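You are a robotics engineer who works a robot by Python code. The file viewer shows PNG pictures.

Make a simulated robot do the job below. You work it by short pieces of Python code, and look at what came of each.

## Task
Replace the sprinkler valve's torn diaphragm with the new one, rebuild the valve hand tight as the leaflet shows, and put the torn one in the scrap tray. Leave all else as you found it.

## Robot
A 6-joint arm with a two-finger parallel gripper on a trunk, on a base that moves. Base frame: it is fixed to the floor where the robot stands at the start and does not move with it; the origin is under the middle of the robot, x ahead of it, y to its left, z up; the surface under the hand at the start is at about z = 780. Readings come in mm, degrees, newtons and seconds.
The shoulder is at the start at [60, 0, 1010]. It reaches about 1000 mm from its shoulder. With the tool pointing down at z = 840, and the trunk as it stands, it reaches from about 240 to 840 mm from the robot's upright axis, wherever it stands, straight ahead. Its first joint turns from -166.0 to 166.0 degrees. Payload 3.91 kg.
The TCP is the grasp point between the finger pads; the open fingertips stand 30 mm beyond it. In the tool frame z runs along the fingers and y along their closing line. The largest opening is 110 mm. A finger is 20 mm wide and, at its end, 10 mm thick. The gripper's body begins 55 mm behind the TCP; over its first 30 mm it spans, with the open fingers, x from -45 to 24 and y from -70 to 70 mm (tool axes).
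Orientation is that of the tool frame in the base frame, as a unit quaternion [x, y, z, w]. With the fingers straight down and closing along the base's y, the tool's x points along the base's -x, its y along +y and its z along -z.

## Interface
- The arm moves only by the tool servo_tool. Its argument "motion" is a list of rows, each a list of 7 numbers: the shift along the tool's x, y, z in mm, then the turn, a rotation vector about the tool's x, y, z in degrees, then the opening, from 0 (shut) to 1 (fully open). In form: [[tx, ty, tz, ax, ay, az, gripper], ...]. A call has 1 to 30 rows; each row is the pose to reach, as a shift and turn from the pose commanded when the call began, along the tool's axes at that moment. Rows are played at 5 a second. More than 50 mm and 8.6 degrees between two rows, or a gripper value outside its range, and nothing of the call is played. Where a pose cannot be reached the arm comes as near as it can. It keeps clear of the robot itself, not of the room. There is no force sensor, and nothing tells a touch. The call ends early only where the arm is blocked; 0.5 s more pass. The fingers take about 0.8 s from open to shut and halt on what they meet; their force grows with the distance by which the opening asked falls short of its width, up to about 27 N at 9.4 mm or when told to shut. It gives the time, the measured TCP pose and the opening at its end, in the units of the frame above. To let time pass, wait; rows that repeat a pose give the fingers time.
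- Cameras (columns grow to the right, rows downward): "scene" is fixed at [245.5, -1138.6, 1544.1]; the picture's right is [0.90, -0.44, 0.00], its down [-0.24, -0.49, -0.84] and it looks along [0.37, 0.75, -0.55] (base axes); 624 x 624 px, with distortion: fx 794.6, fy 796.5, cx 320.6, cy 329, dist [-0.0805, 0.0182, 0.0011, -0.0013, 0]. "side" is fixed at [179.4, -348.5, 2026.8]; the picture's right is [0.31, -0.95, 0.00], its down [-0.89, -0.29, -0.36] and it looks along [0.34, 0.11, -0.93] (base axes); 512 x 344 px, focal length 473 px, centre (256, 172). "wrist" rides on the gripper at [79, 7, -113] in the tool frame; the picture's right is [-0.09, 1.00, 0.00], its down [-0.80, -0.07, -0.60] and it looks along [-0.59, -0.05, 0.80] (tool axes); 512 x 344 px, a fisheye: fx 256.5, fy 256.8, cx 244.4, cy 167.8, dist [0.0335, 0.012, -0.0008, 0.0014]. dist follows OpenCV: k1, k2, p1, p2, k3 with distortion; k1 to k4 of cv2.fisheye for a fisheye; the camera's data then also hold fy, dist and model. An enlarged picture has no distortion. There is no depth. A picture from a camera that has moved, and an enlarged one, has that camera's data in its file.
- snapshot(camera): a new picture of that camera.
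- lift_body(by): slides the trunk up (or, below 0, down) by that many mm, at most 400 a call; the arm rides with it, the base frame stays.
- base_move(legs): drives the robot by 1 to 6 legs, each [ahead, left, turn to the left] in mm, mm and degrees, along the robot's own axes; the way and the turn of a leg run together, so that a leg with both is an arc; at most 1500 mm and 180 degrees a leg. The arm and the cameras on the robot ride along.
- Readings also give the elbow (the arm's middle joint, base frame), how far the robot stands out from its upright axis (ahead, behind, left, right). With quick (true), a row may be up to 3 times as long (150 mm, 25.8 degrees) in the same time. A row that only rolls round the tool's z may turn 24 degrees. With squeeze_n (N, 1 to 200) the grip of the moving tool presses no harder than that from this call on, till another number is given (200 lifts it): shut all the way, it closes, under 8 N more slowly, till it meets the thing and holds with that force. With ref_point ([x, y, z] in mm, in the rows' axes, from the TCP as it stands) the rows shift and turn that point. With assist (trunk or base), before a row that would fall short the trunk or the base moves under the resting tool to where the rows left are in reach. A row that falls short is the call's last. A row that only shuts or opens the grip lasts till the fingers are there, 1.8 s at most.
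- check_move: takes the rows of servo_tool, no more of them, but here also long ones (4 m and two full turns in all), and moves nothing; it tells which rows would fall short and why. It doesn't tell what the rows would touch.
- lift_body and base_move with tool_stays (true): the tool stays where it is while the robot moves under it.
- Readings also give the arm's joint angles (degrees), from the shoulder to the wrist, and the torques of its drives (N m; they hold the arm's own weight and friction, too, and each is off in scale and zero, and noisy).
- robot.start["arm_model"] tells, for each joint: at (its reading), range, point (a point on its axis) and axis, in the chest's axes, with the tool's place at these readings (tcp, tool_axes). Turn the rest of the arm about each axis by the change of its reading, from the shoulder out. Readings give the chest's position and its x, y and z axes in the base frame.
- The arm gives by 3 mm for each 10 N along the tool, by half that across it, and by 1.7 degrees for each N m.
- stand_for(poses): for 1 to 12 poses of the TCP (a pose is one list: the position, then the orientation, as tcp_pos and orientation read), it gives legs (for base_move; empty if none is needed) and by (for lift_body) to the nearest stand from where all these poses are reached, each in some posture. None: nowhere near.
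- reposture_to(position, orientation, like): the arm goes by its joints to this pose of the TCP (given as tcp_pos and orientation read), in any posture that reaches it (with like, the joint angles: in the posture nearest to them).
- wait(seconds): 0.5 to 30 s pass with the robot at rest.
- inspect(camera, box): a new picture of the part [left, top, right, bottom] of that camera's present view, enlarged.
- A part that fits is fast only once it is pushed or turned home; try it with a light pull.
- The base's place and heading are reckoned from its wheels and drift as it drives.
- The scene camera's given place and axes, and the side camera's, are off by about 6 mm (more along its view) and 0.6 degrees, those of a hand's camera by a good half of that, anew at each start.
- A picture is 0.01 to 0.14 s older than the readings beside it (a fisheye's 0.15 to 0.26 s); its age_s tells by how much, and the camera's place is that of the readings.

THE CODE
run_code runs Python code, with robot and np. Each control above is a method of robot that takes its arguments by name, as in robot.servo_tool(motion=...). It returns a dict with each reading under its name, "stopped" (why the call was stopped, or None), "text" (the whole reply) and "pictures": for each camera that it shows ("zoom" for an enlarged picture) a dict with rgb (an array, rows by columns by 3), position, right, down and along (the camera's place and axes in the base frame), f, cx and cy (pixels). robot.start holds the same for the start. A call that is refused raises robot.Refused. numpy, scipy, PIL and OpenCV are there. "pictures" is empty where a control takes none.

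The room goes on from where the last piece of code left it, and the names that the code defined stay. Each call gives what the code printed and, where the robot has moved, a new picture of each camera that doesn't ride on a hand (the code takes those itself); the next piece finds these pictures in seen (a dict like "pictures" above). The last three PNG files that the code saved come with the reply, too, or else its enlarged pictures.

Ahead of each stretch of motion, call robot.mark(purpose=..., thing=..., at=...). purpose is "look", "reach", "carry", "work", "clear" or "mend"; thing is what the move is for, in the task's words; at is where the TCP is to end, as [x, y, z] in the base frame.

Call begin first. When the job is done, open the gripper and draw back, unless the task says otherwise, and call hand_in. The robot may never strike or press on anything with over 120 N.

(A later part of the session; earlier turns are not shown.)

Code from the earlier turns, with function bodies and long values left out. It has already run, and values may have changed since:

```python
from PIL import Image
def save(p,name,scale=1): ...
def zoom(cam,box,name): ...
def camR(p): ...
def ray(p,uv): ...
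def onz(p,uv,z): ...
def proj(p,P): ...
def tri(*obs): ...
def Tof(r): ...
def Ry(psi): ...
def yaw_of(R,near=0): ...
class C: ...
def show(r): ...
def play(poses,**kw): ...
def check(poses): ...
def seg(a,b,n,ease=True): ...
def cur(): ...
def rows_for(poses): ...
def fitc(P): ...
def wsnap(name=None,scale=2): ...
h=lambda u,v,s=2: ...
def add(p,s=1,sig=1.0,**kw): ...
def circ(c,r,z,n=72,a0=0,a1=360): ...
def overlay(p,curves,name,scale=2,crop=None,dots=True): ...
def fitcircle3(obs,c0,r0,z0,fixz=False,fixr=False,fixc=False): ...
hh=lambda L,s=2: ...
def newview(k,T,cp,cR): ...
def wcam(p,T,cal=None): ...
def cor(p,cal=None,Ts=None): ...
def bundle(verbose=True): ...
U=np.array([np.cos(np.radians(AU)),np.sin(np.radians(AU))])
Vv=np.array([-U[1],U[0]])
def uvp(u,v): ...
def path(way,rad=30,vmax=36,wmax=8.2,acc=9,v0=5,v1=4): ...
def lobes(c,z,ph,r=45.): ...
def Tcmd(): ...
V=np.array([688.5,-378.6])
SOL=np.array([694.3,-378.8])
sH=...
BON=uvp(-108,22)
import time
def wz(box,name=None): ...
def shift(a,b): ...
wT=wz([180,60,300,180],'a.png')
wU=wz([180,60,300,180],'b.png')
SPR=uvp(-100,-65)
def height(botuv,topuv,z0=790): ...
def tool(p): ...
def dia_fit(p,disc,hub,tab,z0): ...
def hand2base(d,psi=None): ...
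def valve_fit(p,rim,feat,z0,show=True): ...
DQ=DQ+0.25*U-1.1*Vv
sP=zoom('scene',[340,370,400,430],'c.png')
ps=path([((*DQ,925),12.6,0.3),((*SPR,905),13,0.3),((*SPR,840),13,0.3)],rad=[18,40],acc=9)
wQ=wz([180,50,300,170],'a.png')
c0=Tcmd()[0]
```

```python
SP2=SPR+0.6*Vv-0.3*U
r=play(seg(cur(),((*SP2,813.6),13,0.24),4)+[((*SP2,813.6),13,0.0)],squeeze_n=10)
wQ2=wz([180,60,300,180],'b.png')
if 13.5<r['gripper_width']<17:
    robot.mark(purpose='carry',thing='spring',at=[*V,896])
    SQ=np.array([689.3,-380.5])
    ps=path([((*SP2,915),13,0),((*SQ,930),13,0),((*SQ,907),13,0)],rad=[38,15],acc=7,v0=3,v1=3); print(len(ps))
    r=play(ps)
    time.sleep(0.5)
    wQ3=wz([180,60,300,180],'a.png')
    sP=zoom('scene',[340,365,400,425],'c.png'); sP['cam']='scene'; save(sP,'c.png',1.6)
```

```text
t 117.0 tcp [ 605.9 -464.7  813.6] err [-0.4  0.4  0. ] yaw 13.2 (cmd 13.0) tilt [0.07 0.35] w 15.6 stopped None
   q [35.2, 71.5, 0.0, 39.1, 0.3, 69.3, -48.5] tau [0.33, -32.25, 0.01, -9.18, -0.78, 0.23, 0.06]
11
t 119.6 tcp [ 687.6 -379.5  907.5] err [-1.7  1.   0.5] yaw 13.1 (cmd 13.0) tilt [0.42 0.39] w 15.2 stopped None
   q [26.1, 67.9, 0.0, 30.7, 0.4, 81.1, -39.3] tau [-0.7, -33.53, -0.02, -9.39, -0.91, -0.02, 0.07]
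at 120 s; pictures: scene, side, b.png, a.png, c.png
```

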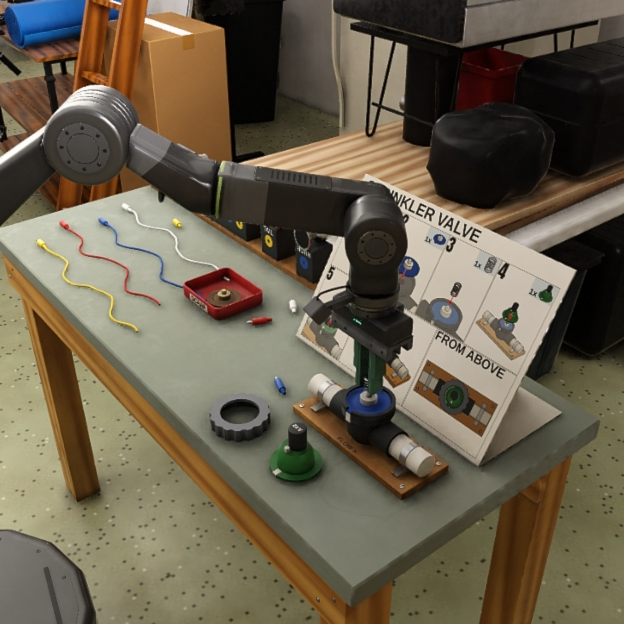

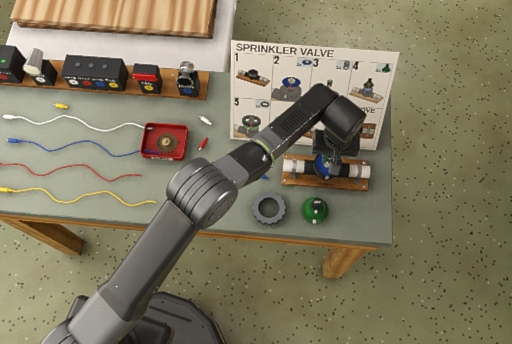

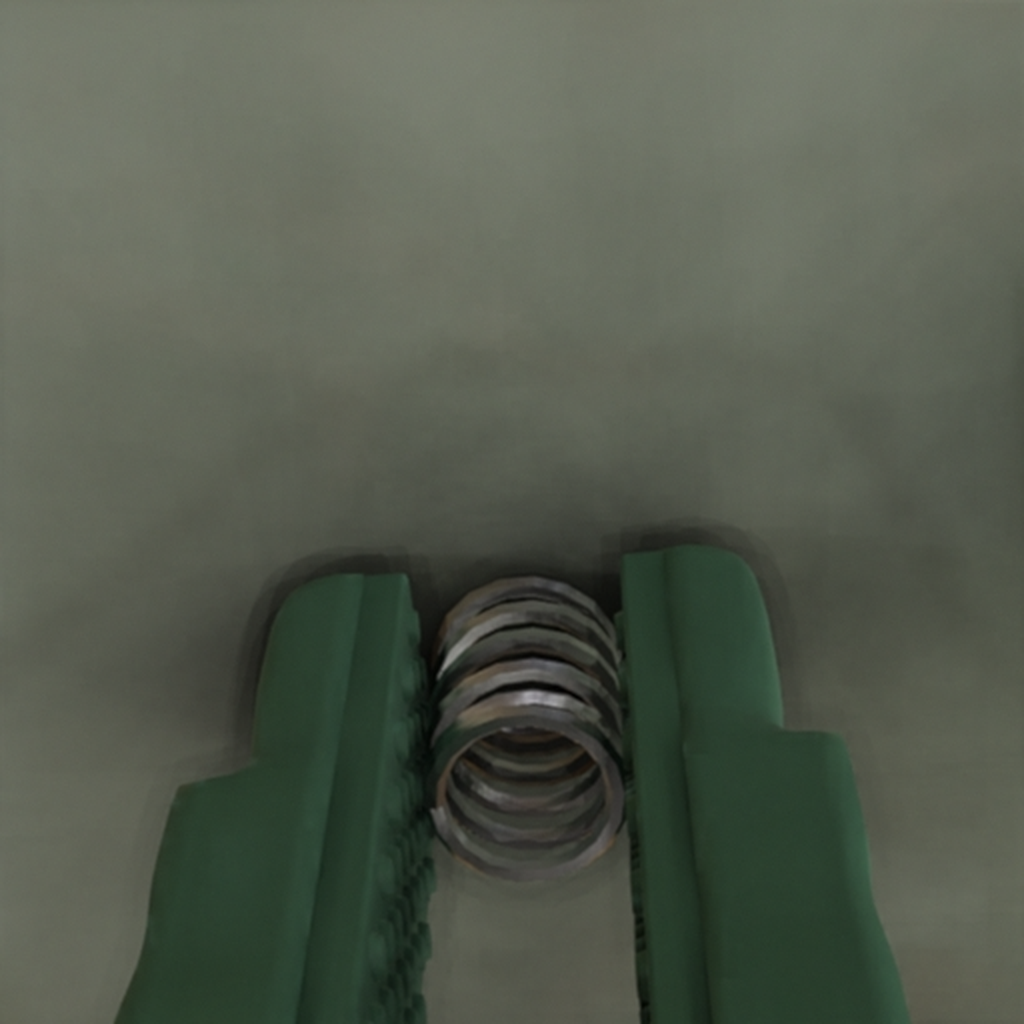

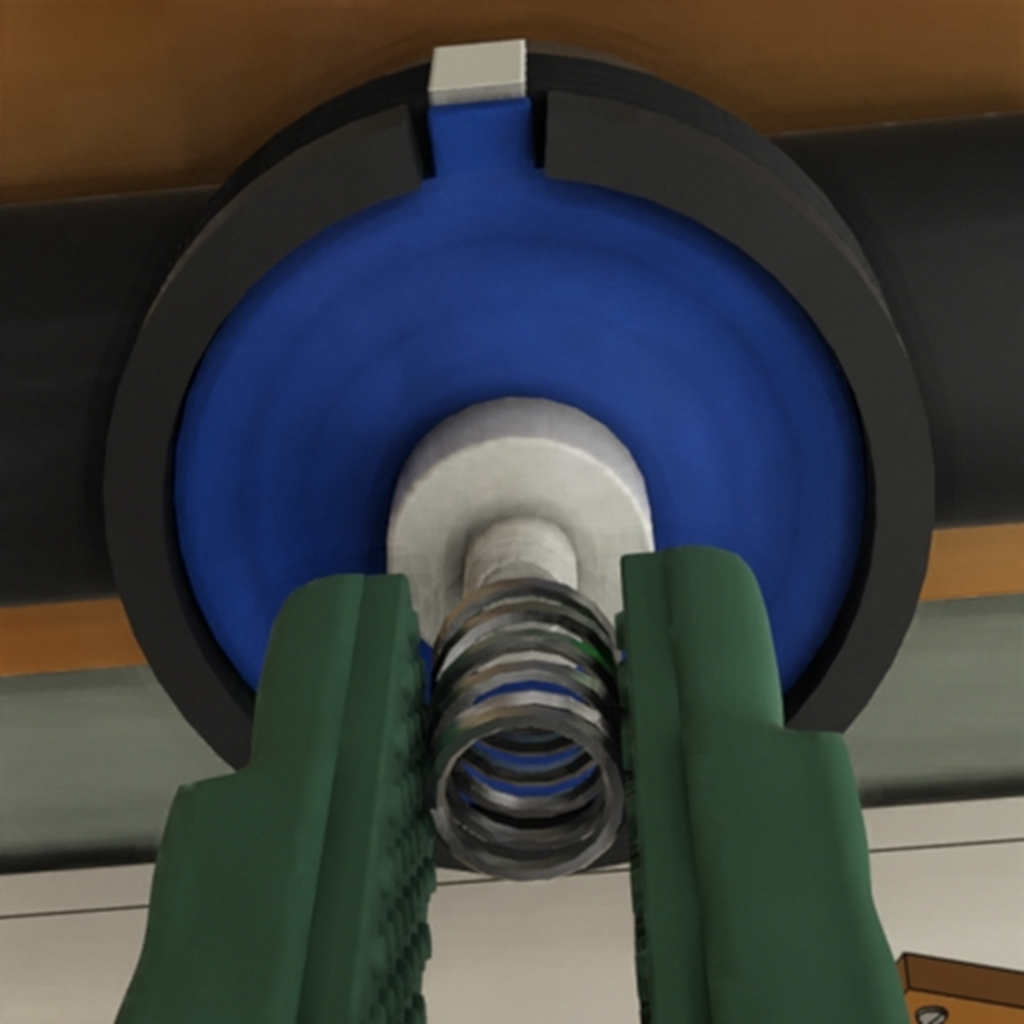

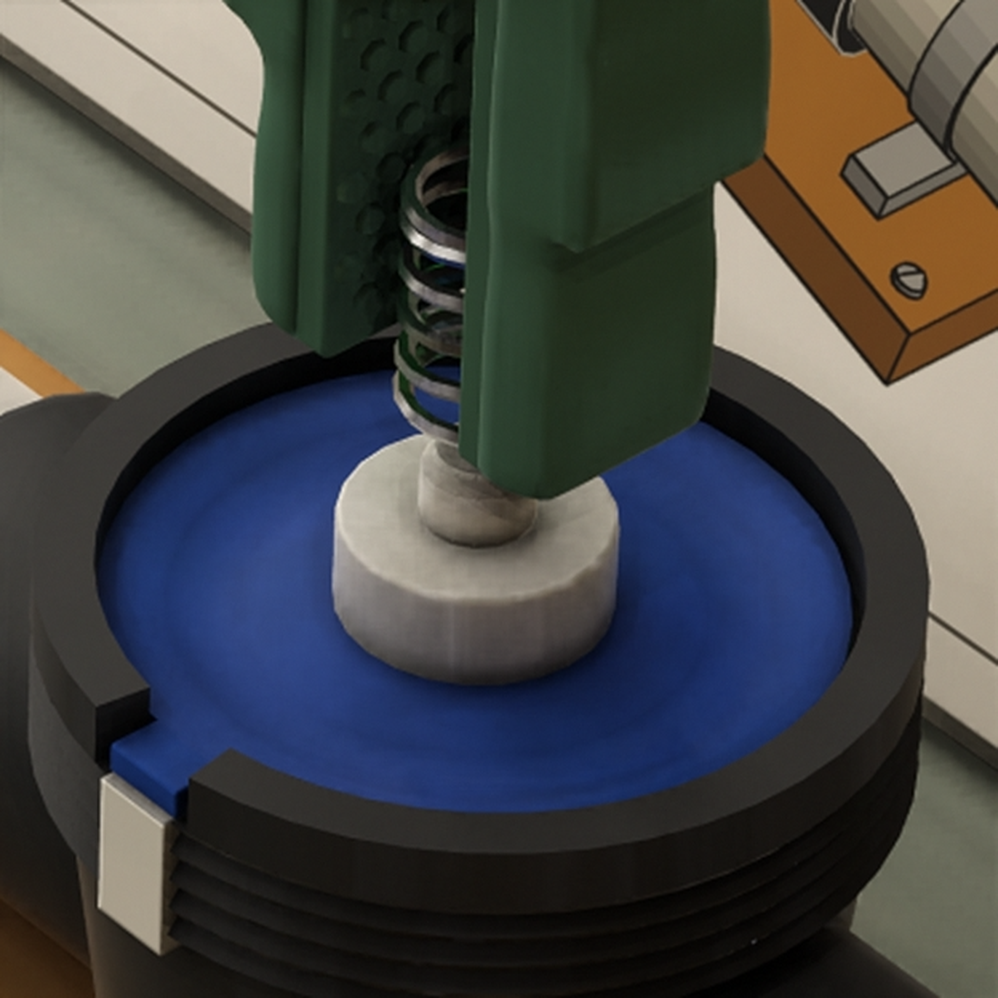

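```python
v3=valve_fit(wQ3,[(103,490),(935,490)],dict(C=(408,104),D=(547,90),E=(544,176),F=(421,188)),-49)
q=tool(wQ3)
print('hub',fitcircle3([(q,hh([(387,545),(652,545),(520,436),(420,475),(618,472)]))],(0,0),11.7,v3[2]+6.5,fixz=True))
print('spring top',fitcircle3([(q,hh([(431,795),(625,795),(528,880),(528,710)]))],(0,0),7.7,-13,fixz=True))
print('spring top before',fitcircle3([(tool(wU),hh([(430,783),(625,783),(528,868),(528,696)]))],(0,0),7.7,-12,fixz=True))
```

```text
valve [ -0.18  -0.75 -54.51  -0.37] rms 0.32
hub (array([ -0.65,  -0.57,  11.63, -48.01]), np.float64(0.06695134706110492))
spring top (array([  1.31,   0.17,   7.32, -13.  ]), np.float64(0.10510362244196578))
spring top before (array([ -0.46,   0.31,   7.28, -12.  ]), np.float64(0.1096923867181511))
at 120 s; pictures: none, as the robot has not moved
```

```python
for nm,p_ in (('wU',wU),('wQ3',wQ3),('wT',wT)): print(nm,p_['f'],p_['cx'],p_['cy'])
def prof(p,y2):
    g=p['rgb'].astype(float)[int(y2/2)-2:int(y2/2)+3].mean(0); d=np.abs(np.diff(g,axis=0)).sum(1); i=np.argsort(-d)[:14]; return sorted([(int(2*k+1.5),int(d[k])) for k in i])
print(prof(wU,620)); print(prof(wQ3,620))
overlay(tool(wQ3),[circ((-0.18,-0.75),37.3,-54.5),circ((-2.4,-0.6),37.3,-50),circ((-0.65,-0.57),11.7,-48)],'a.png',2)
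overlay(tool(wU),[circ((-1.03,-0.08),37.3,-38.57),circ((-1.03,-0.08),11.7,-32)],'b.png',2)
Vs=np.array([688.9,-378.5])
overlay(sP,[circ(Vs-[0.3,0],11.7,862),circ(Vs-[0.3,0],7.7,874),circ(Vs-[0.3,0],7.7,894),circ(Vs,37.3,855.5)],'c.png',1.6)
```

```text
wU 1017.9 275.2 461.4
wQ3 1017.9 275.2 461.4
wT 1017.9 275.2 461.4
[(417, 75), (419, 70), (437, 48), (461, 53), (463, 65), (465, 53), (607, 71), (613, 51), (767, 63), (769, 86), (903, 51), (905, 51), (965, 115), (967, 72)]
[(127, 55), (129, 49), (417, 63), (419, 55), (443, 54), (599, 48), (607, 48), (609, 61), (613, 137), (615, 131), (767, 60), (769, 68), (909, 47), (911, 74)]
at 120 s; pictures: a.png, b.png, c.png
```

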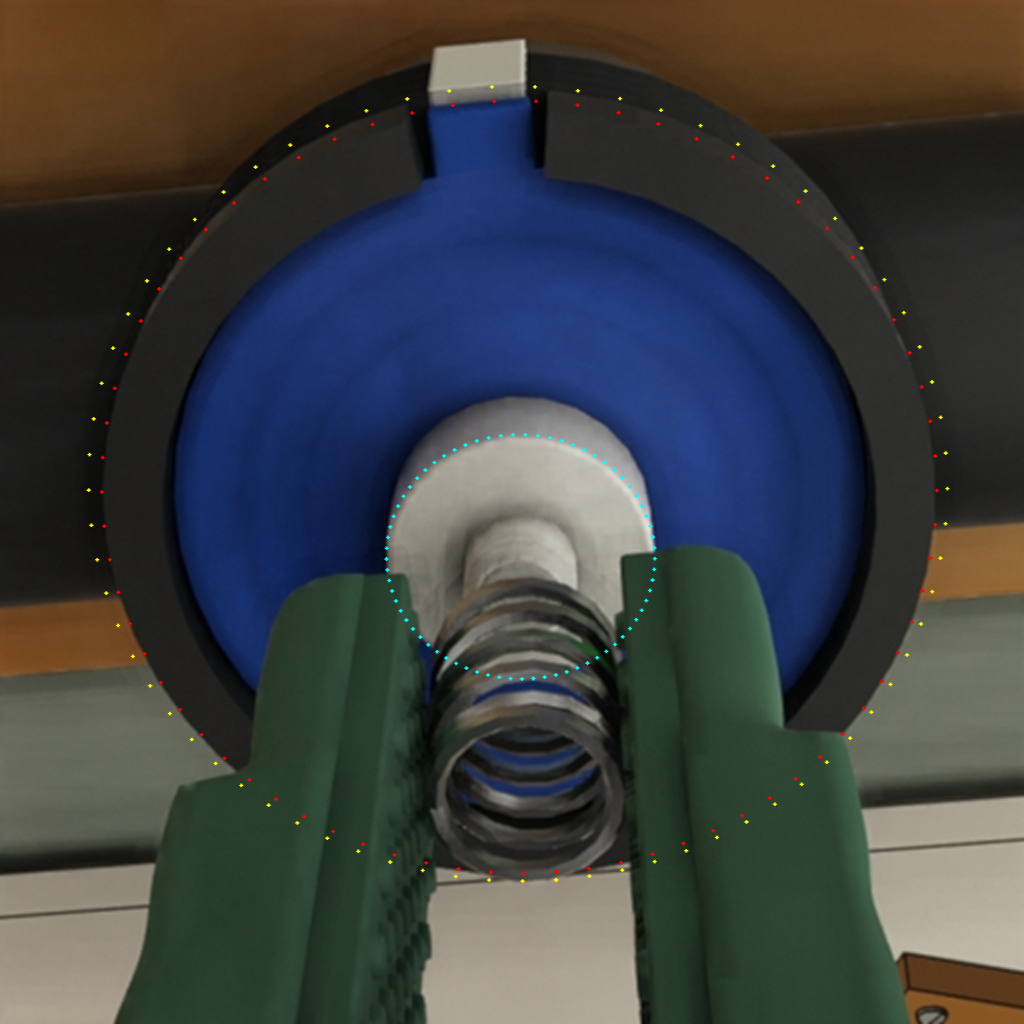

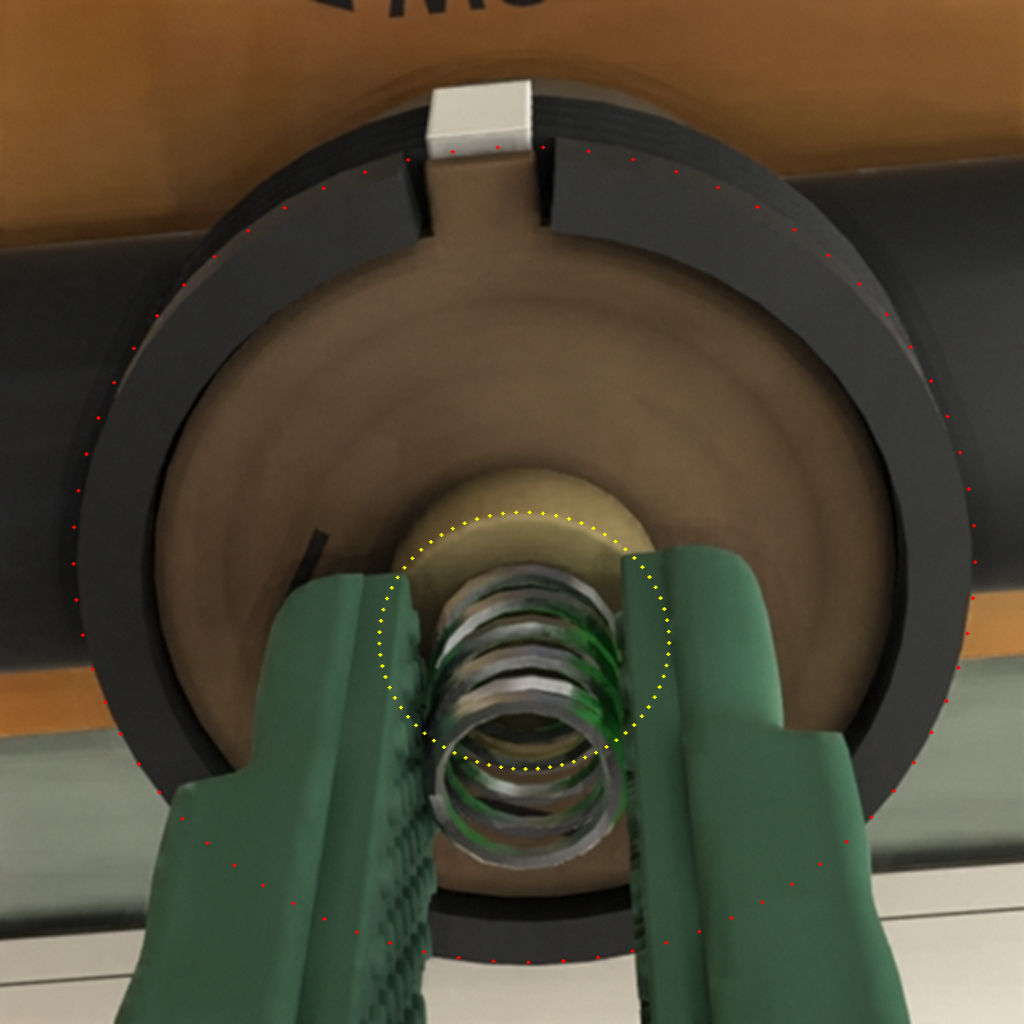

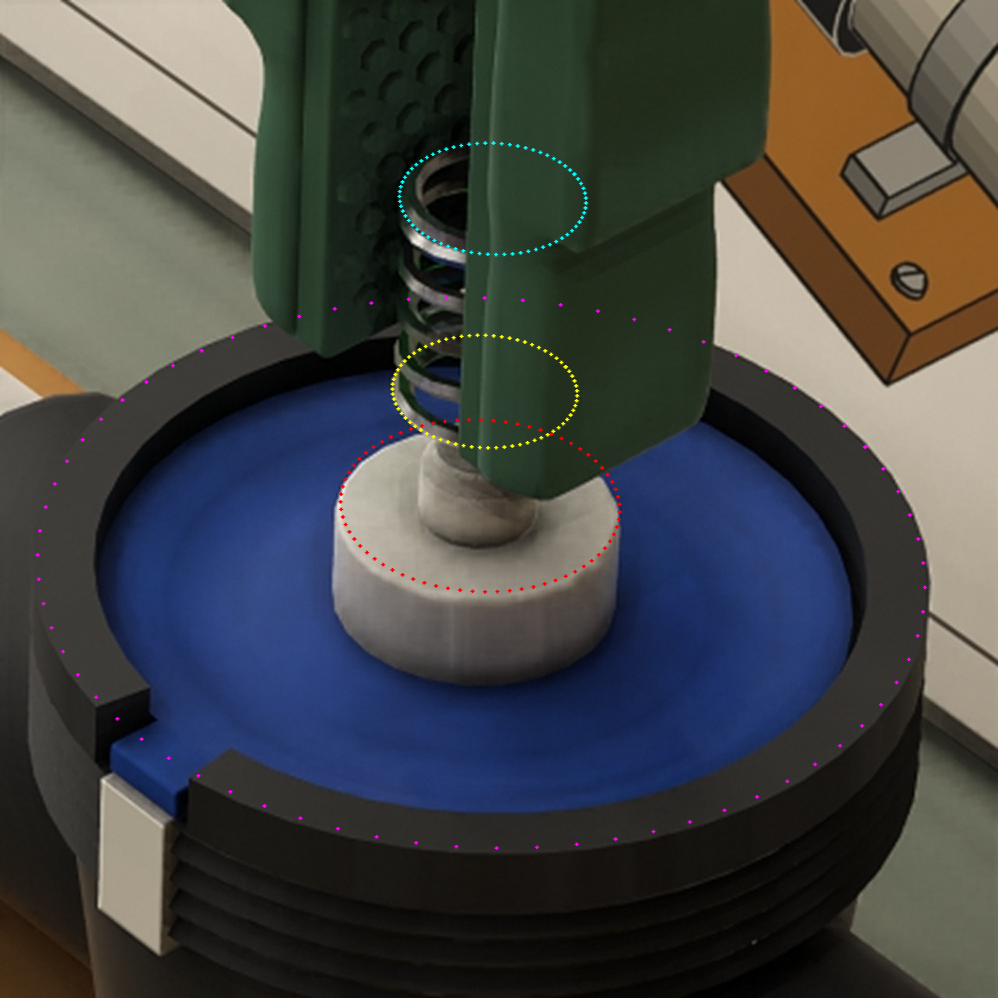

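```python
wQ4=wz([180,60,300,180]); print('no wait',shift(wQ3,wQ4),np.abs(wQ3['rgb'].astype(int)-wQ4['rgb']).mean(),wQ4['age_s'])
r=robot.wait(seconds=0.5); C.last=r; show(r)
wQ5=wz([180,60,300,180],'a.png'); print('after wait',np.abs(wQ3['rgb'].astype(int)-wQ5['rgb']).mean())
overlay(tool(wQ5),[circ((-0.18,-0.75),37.3,-54.5),circ((-0.65,-0.57),11.7,-48)],'a.png',2)
```

```text
no wait (-0.0023776416602458994, 0.00718780377488315) 4.679656982421875 0.243
t 120.1 tcp [ 687.4 -379.4  908.3] err [-1.9  1.1  1.3] yaw 13.1 (cmd 13.0) tilt [0.1  0.13] w 15.2 stopped None
   q [26.1, 67.9, 0.0, 30.7, 0.0, 81.2, -39.2] tau [-1.04, -32.61, 0.13, -9.78, -0.7, 0.1, 0.12]
after wait 11.6814816792806
at 120 s; pictures: scene, side, a.png
```

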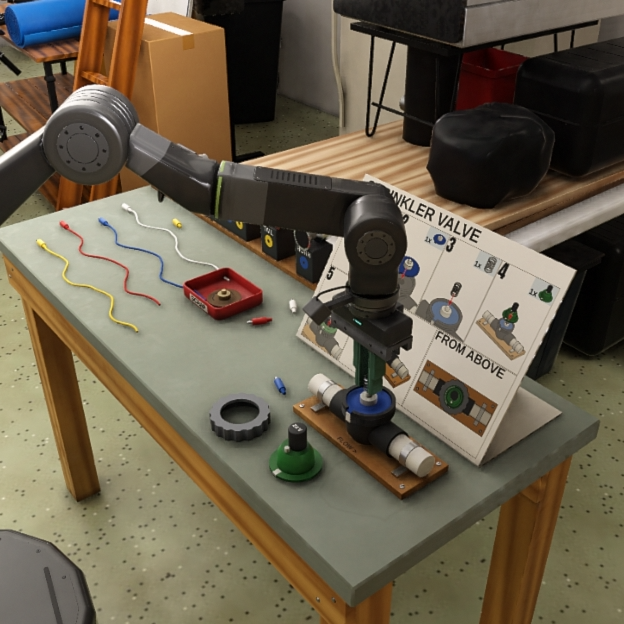

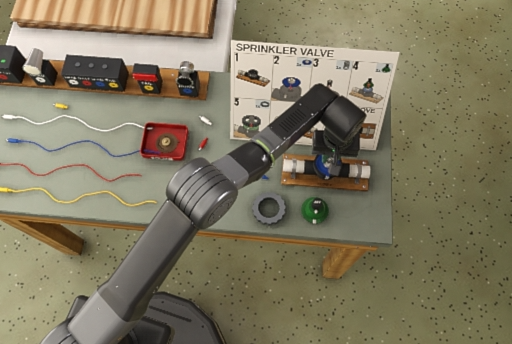

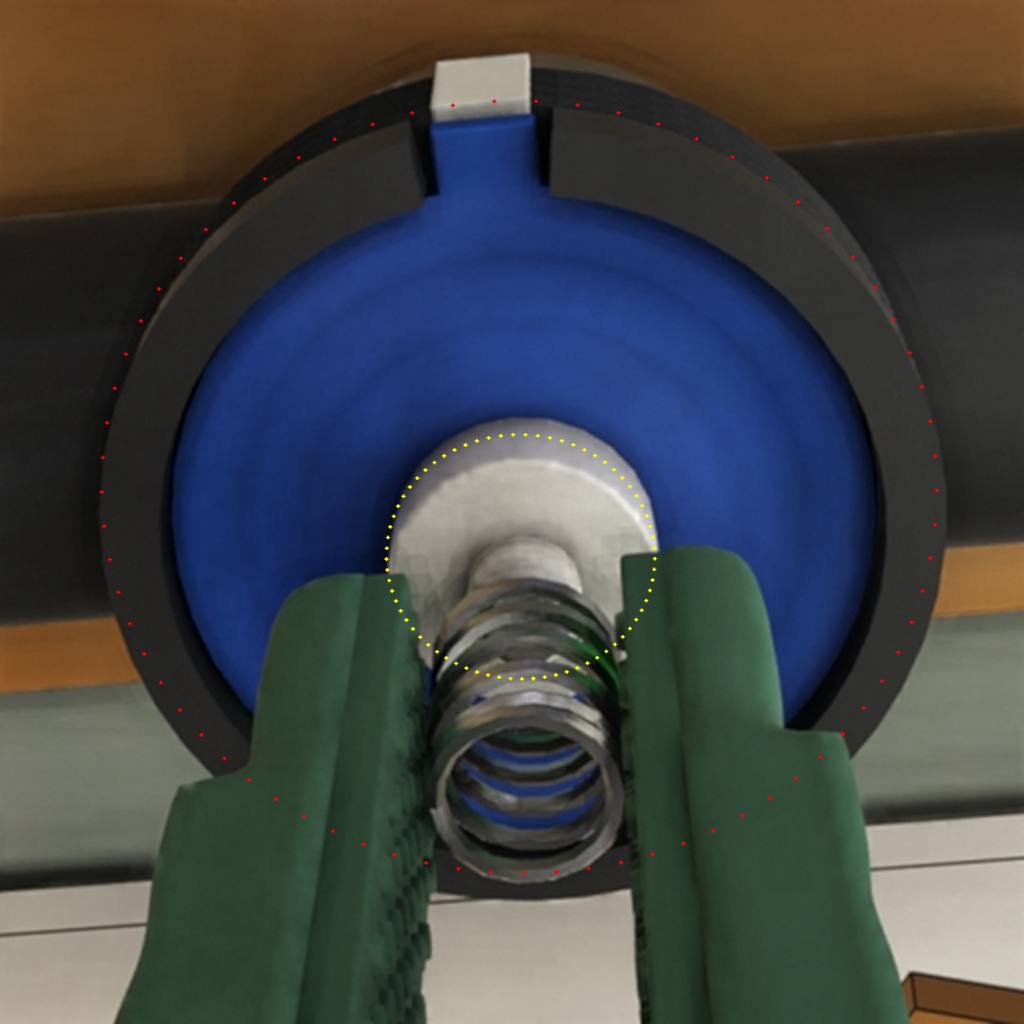

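```python
v3=valve_fit(wQ5,[(99,510),(947,510),(528,899)],dict(C=(410,121),D=(553,107),E=(550,195),F=(424,207)),-50)
xh,e=fitcircle3([(tool(wQ5),hh([(389,565),(659,565),(523,459),(424,497),(623,494)]))],(0,0),11.7,v3[2]+6.5,fixz=True); print('hub',xh,e)
d=np.array([xh[0]-(0.2-0.55),xh[1]-0.1]); print('move',d)   # spring centre in the hand, same convention as the hub fit
if np.hypot(*d)<1.8:
    SQ=SQ+hand2base(d)
    r=play([((*SQ,905.5),13,0),((*SQ,903.5),13,0),((*SQ,901),13,0),((*SQ,898.5),13,0)])
    sP=zoom('scene',[340,365,400,425],'c.png'); sP['cam']='scene'; save(sP,'c.png',1.6)
    wQ6=wz([180,60,300,180],'a.png')
```

```text
valve [  0.04  -0.37 -50.21  -0.44] rms 0.32
hub [ -0.39  -0.17  11.68 -43.71] 0.06273615061125809
move [-0.04 -0.27]
t 121.4 tcp [ 688.5 -380.4  899.1] err [-0.8  0.4  0.6] yaw 13.1 (cmd 13.0) tilt [0.09 0.24] w 15.2 stopped None
   q [26.1, 68.5, 0.0, 30.9, 0.2, 80.4, -39.2] tau [-1.14, -32.39, 0.3, -9.7, -0.7, -0.02, 0.16]
at 121 s; pictures: scene, side, c.png, a.png
```

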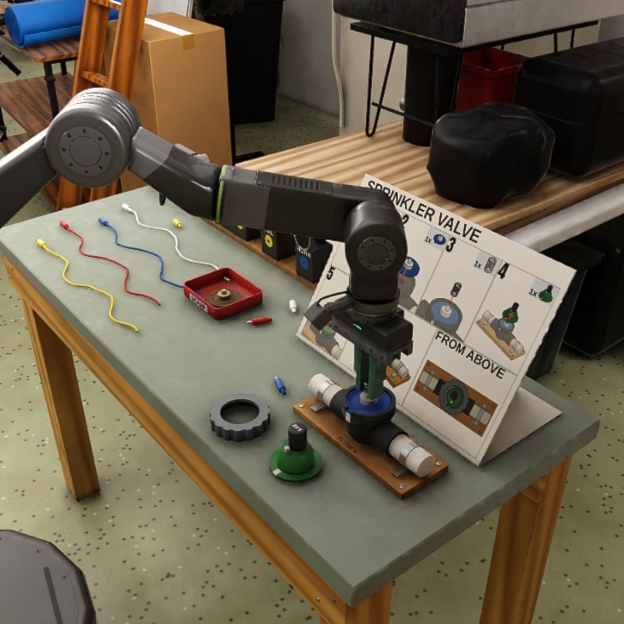

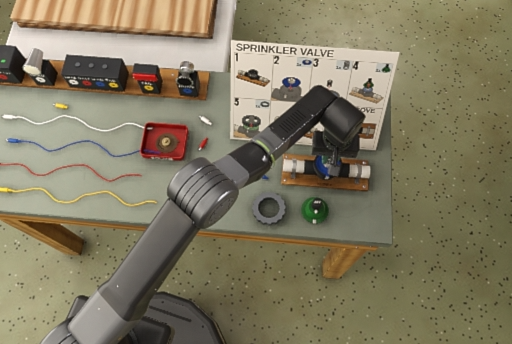

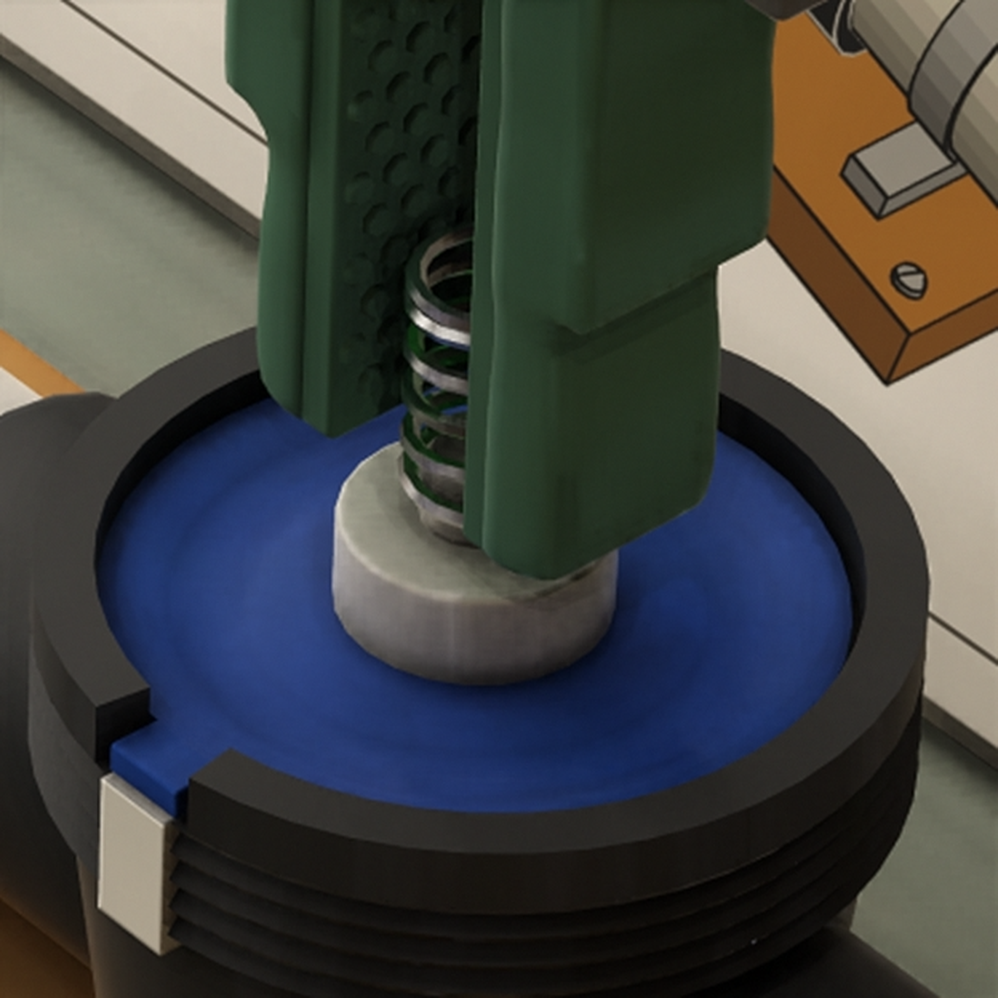

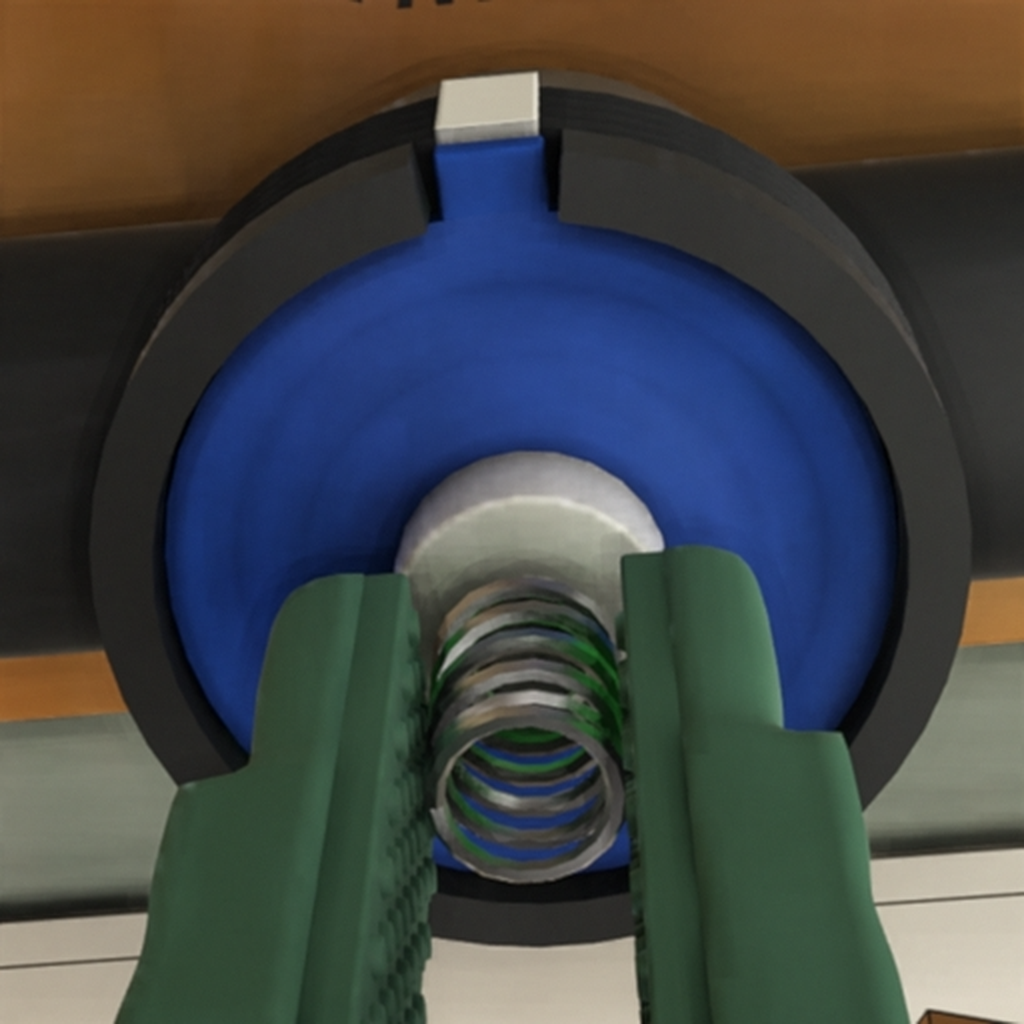

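```python
SQ=SQ+np.array([-0.72,0.35])
r=play([((*SQ,896.8),13,0),((*SQ,895.2),13,0)])
for k in range(2):
    if r['joint torques'][1]>-31.8: break
    r=play([((*SQ,C.p[2]-1.0),13,0)])
sP=zoom('scene',[340,365,400,425],'c.png'); sP['cam']='scene'; save(sP,'c.png',1.6)
wQ6=wz([180,60,300,180],'a.png')
```

```text
t 122.2 tcp [ 687.5 -380.6  895.4] err [-1.1 -0.2  0.2] yaw 13.1 (cmd 13.0) tilt [-0.04  0.34] w 15.3 stopped None
   q [26.1, 68.7, 0.0, 31.0, 0.3, 80.3, -39.3] tau [-0.07, -31.21, -0.11, -9.11, -0.74, -0.16, 0.05]
at 122 s; pictures: scene, side, c.png, a.png
```

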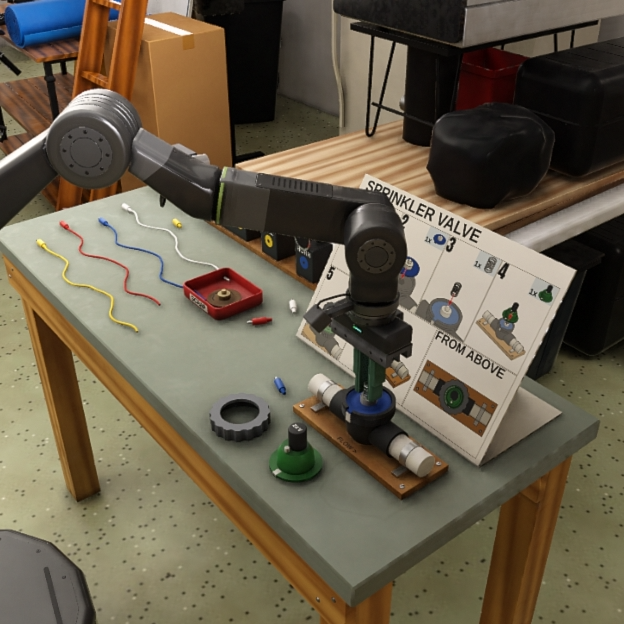

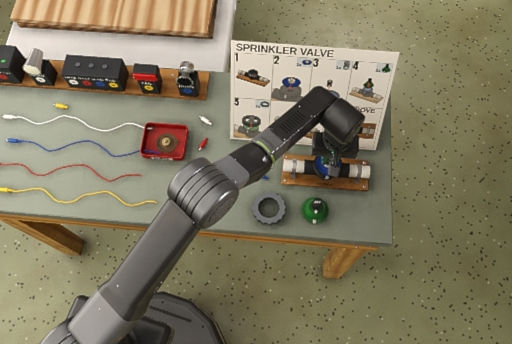

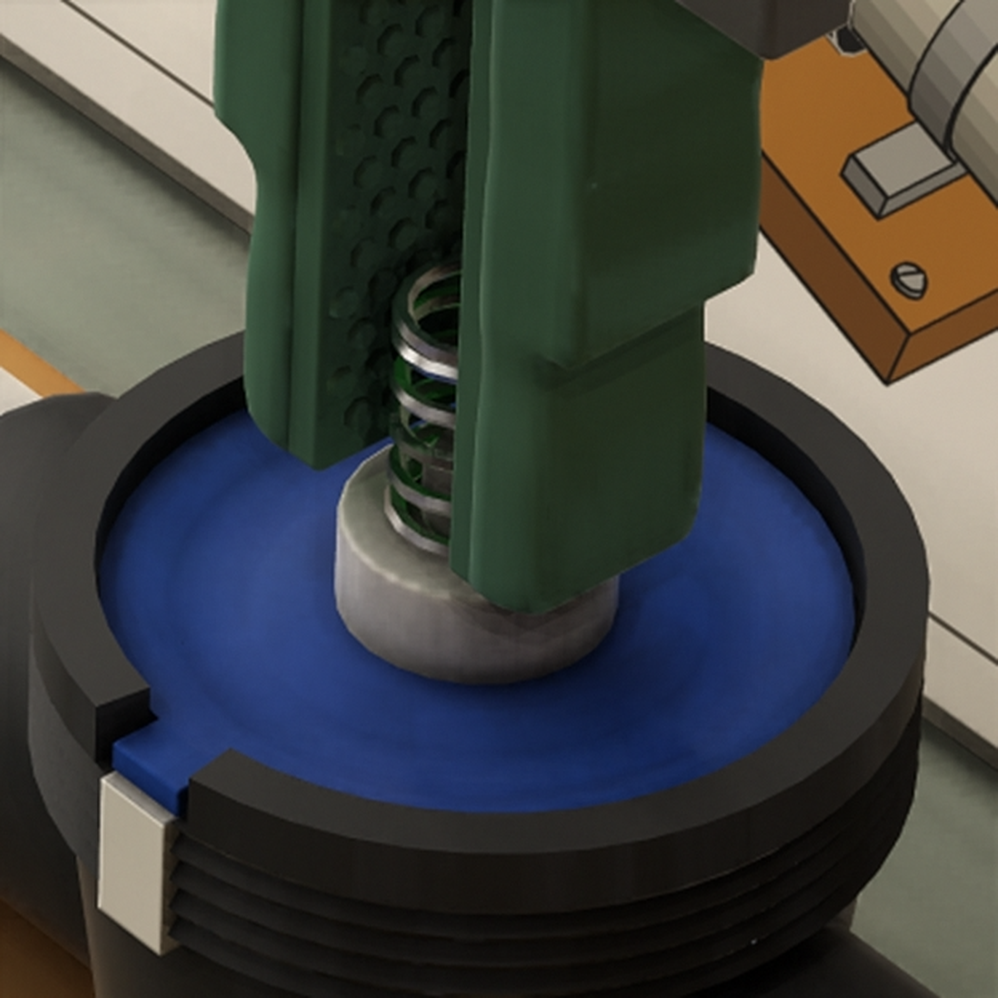

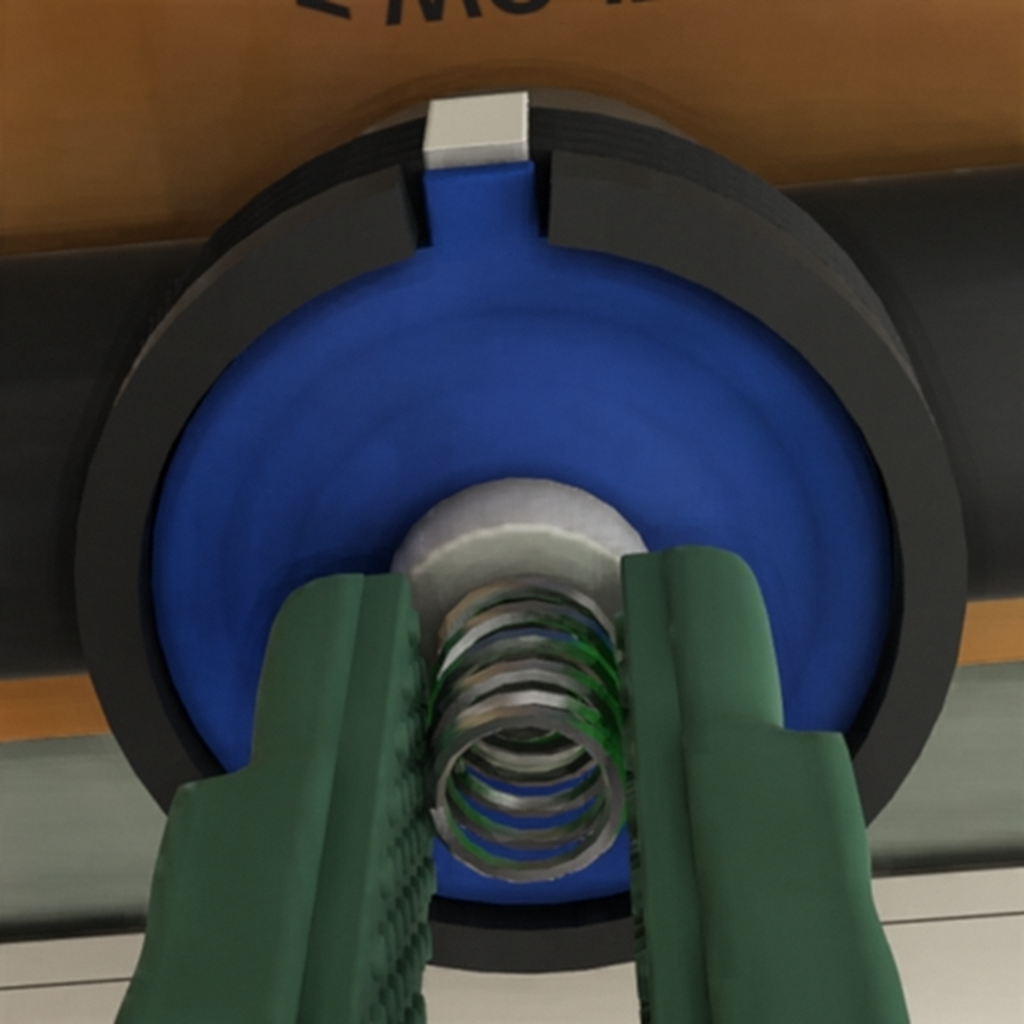

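```python
robot.mark(purpose='clear',thing='spring',at=[*V,935])
r=play([(C.p,13,0.36)])
robot.mark(purpose='reach',thing='bonnet',at=[578.4,-381.3,846.5])
ps=path([((*SQ,942),13,0.38),((*BON,925),13,0.38),((*BON,847.2),13,0.38)],rad=[20,32],acc=8); print(len(ps))
r=play(ps+[((*BON,847.2),13,0.0)],squeeze_n=200)
wB3=wz([150,30,340,220],'a.png')
sP=zoom('scene',[340,365,400,425],'c.png'); sP['cam']='scene'; save(sP,'c.png',1.6)
```

```text
t 123.0 tcp [ 688.6 -379.9  895.6] err [-0.   0.5  0.4] yaw 13.0 (cmd 13.0) tilt [-0.17  0.44] w 38.9 stopped None
   q [26.2, 68.9, 0.0, 30.8, 0.3, 80.4, -39.4] tau [-0.57, -33.48, 0.15, -9.5, -0.89, -0.05, 0.14]
10
t 126.1 tcp [ 579.5 -380.5  847.6] err [0.  2.1 0.4] yaw 13.1 (cmd 13.0) tilt [0.21 0.14] w 25.2 stopped None
   q [30.5, 59.7, 0.0, 58.8, 0.3, 61.2, -43.8] tau [-0.72, -29.39, 0.15, -7.87, -0.44, -0.02, 0.06]
at 126 s; pictures: scene, side, a.png, c.png
```

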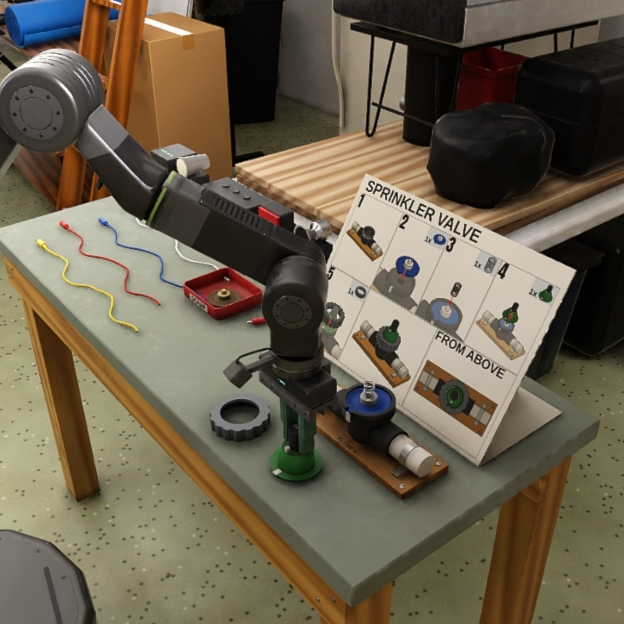

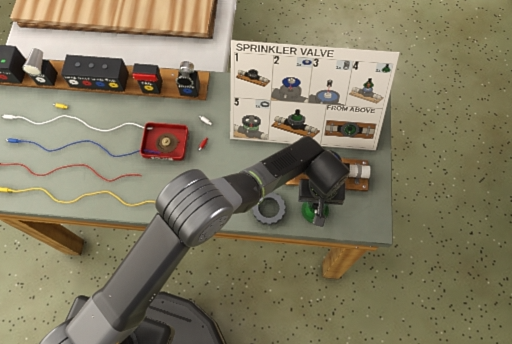

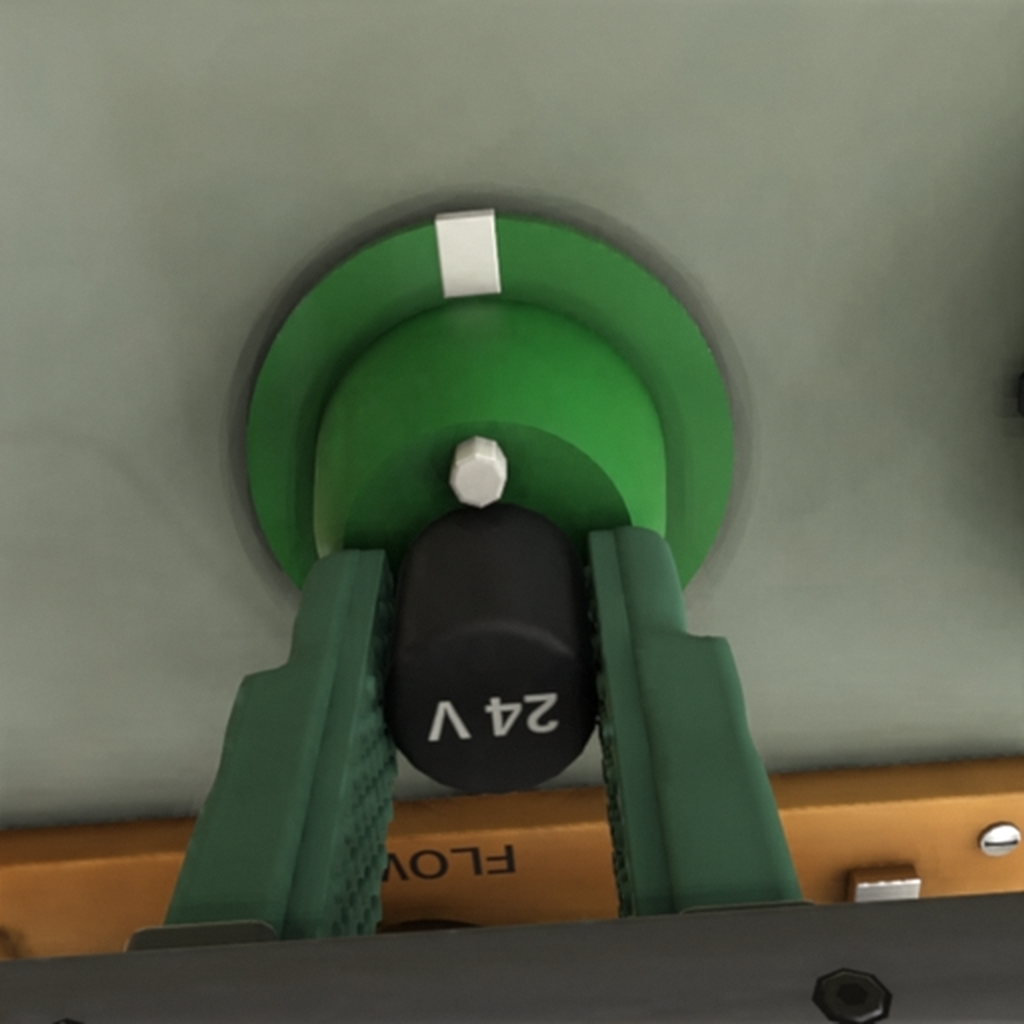

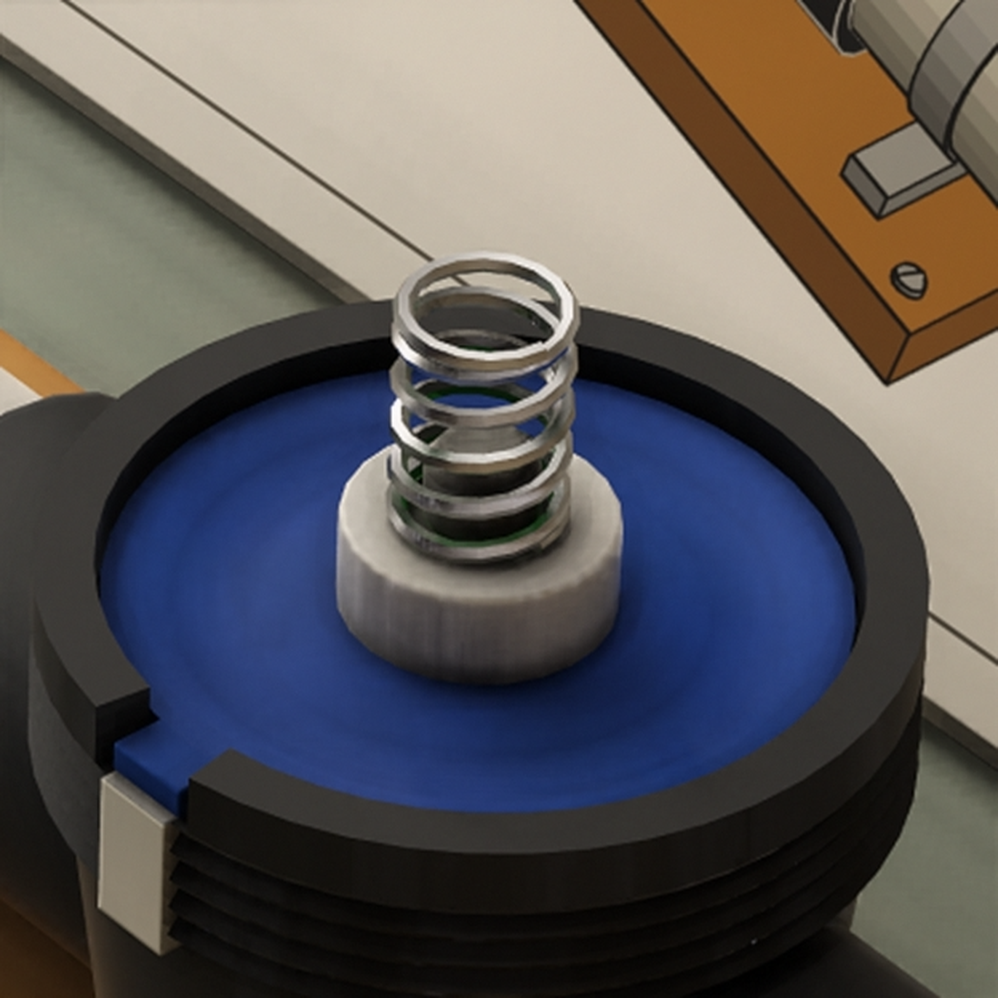

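```python
robot.mark(purpose='carry',thing='bonnet',at=[693,-377.6,920])
BQ=SOL-0.7*Vv
ps=path([((*BON,975),13,0),((*BQ,992),13,0),((*BQ,931),13,0)],rad=[45,18],acc=6,v1=2.5); print(len(ps))
r=play(ps)
r=robot.wait(seconds=0.5); C.last=r
wB4=wz([150,30,340,220],'a.png')
sB4=zoom('scene',[318,335,422,439],'c.png'); sB4['cam']='scene'
a=np.hstack([sH['rgb'][180:560,100:520],sB4['rgb'][180:560,100:520]]); Image.fromarray(a).resize((1260,570),Image.LANCZOS).save('c.png')
```

```text
13
t 129.2 tcp [ 692.3 -377.4  930.9] err [-2.2  2.1 -0.1] yaw 13.1 (cmd 13.0) tilt [-0.04  0.34] w 25.2 stopped None
   q [25.8, 67.5, 0.0, 27.6, 0.3, 84.8, -38.9] tau [-0.94, -33.33, 0.07, -9.92, -0.9, 0.01, 0.15]
at 130 s; pictures: scene, side, a.png, c.png
```

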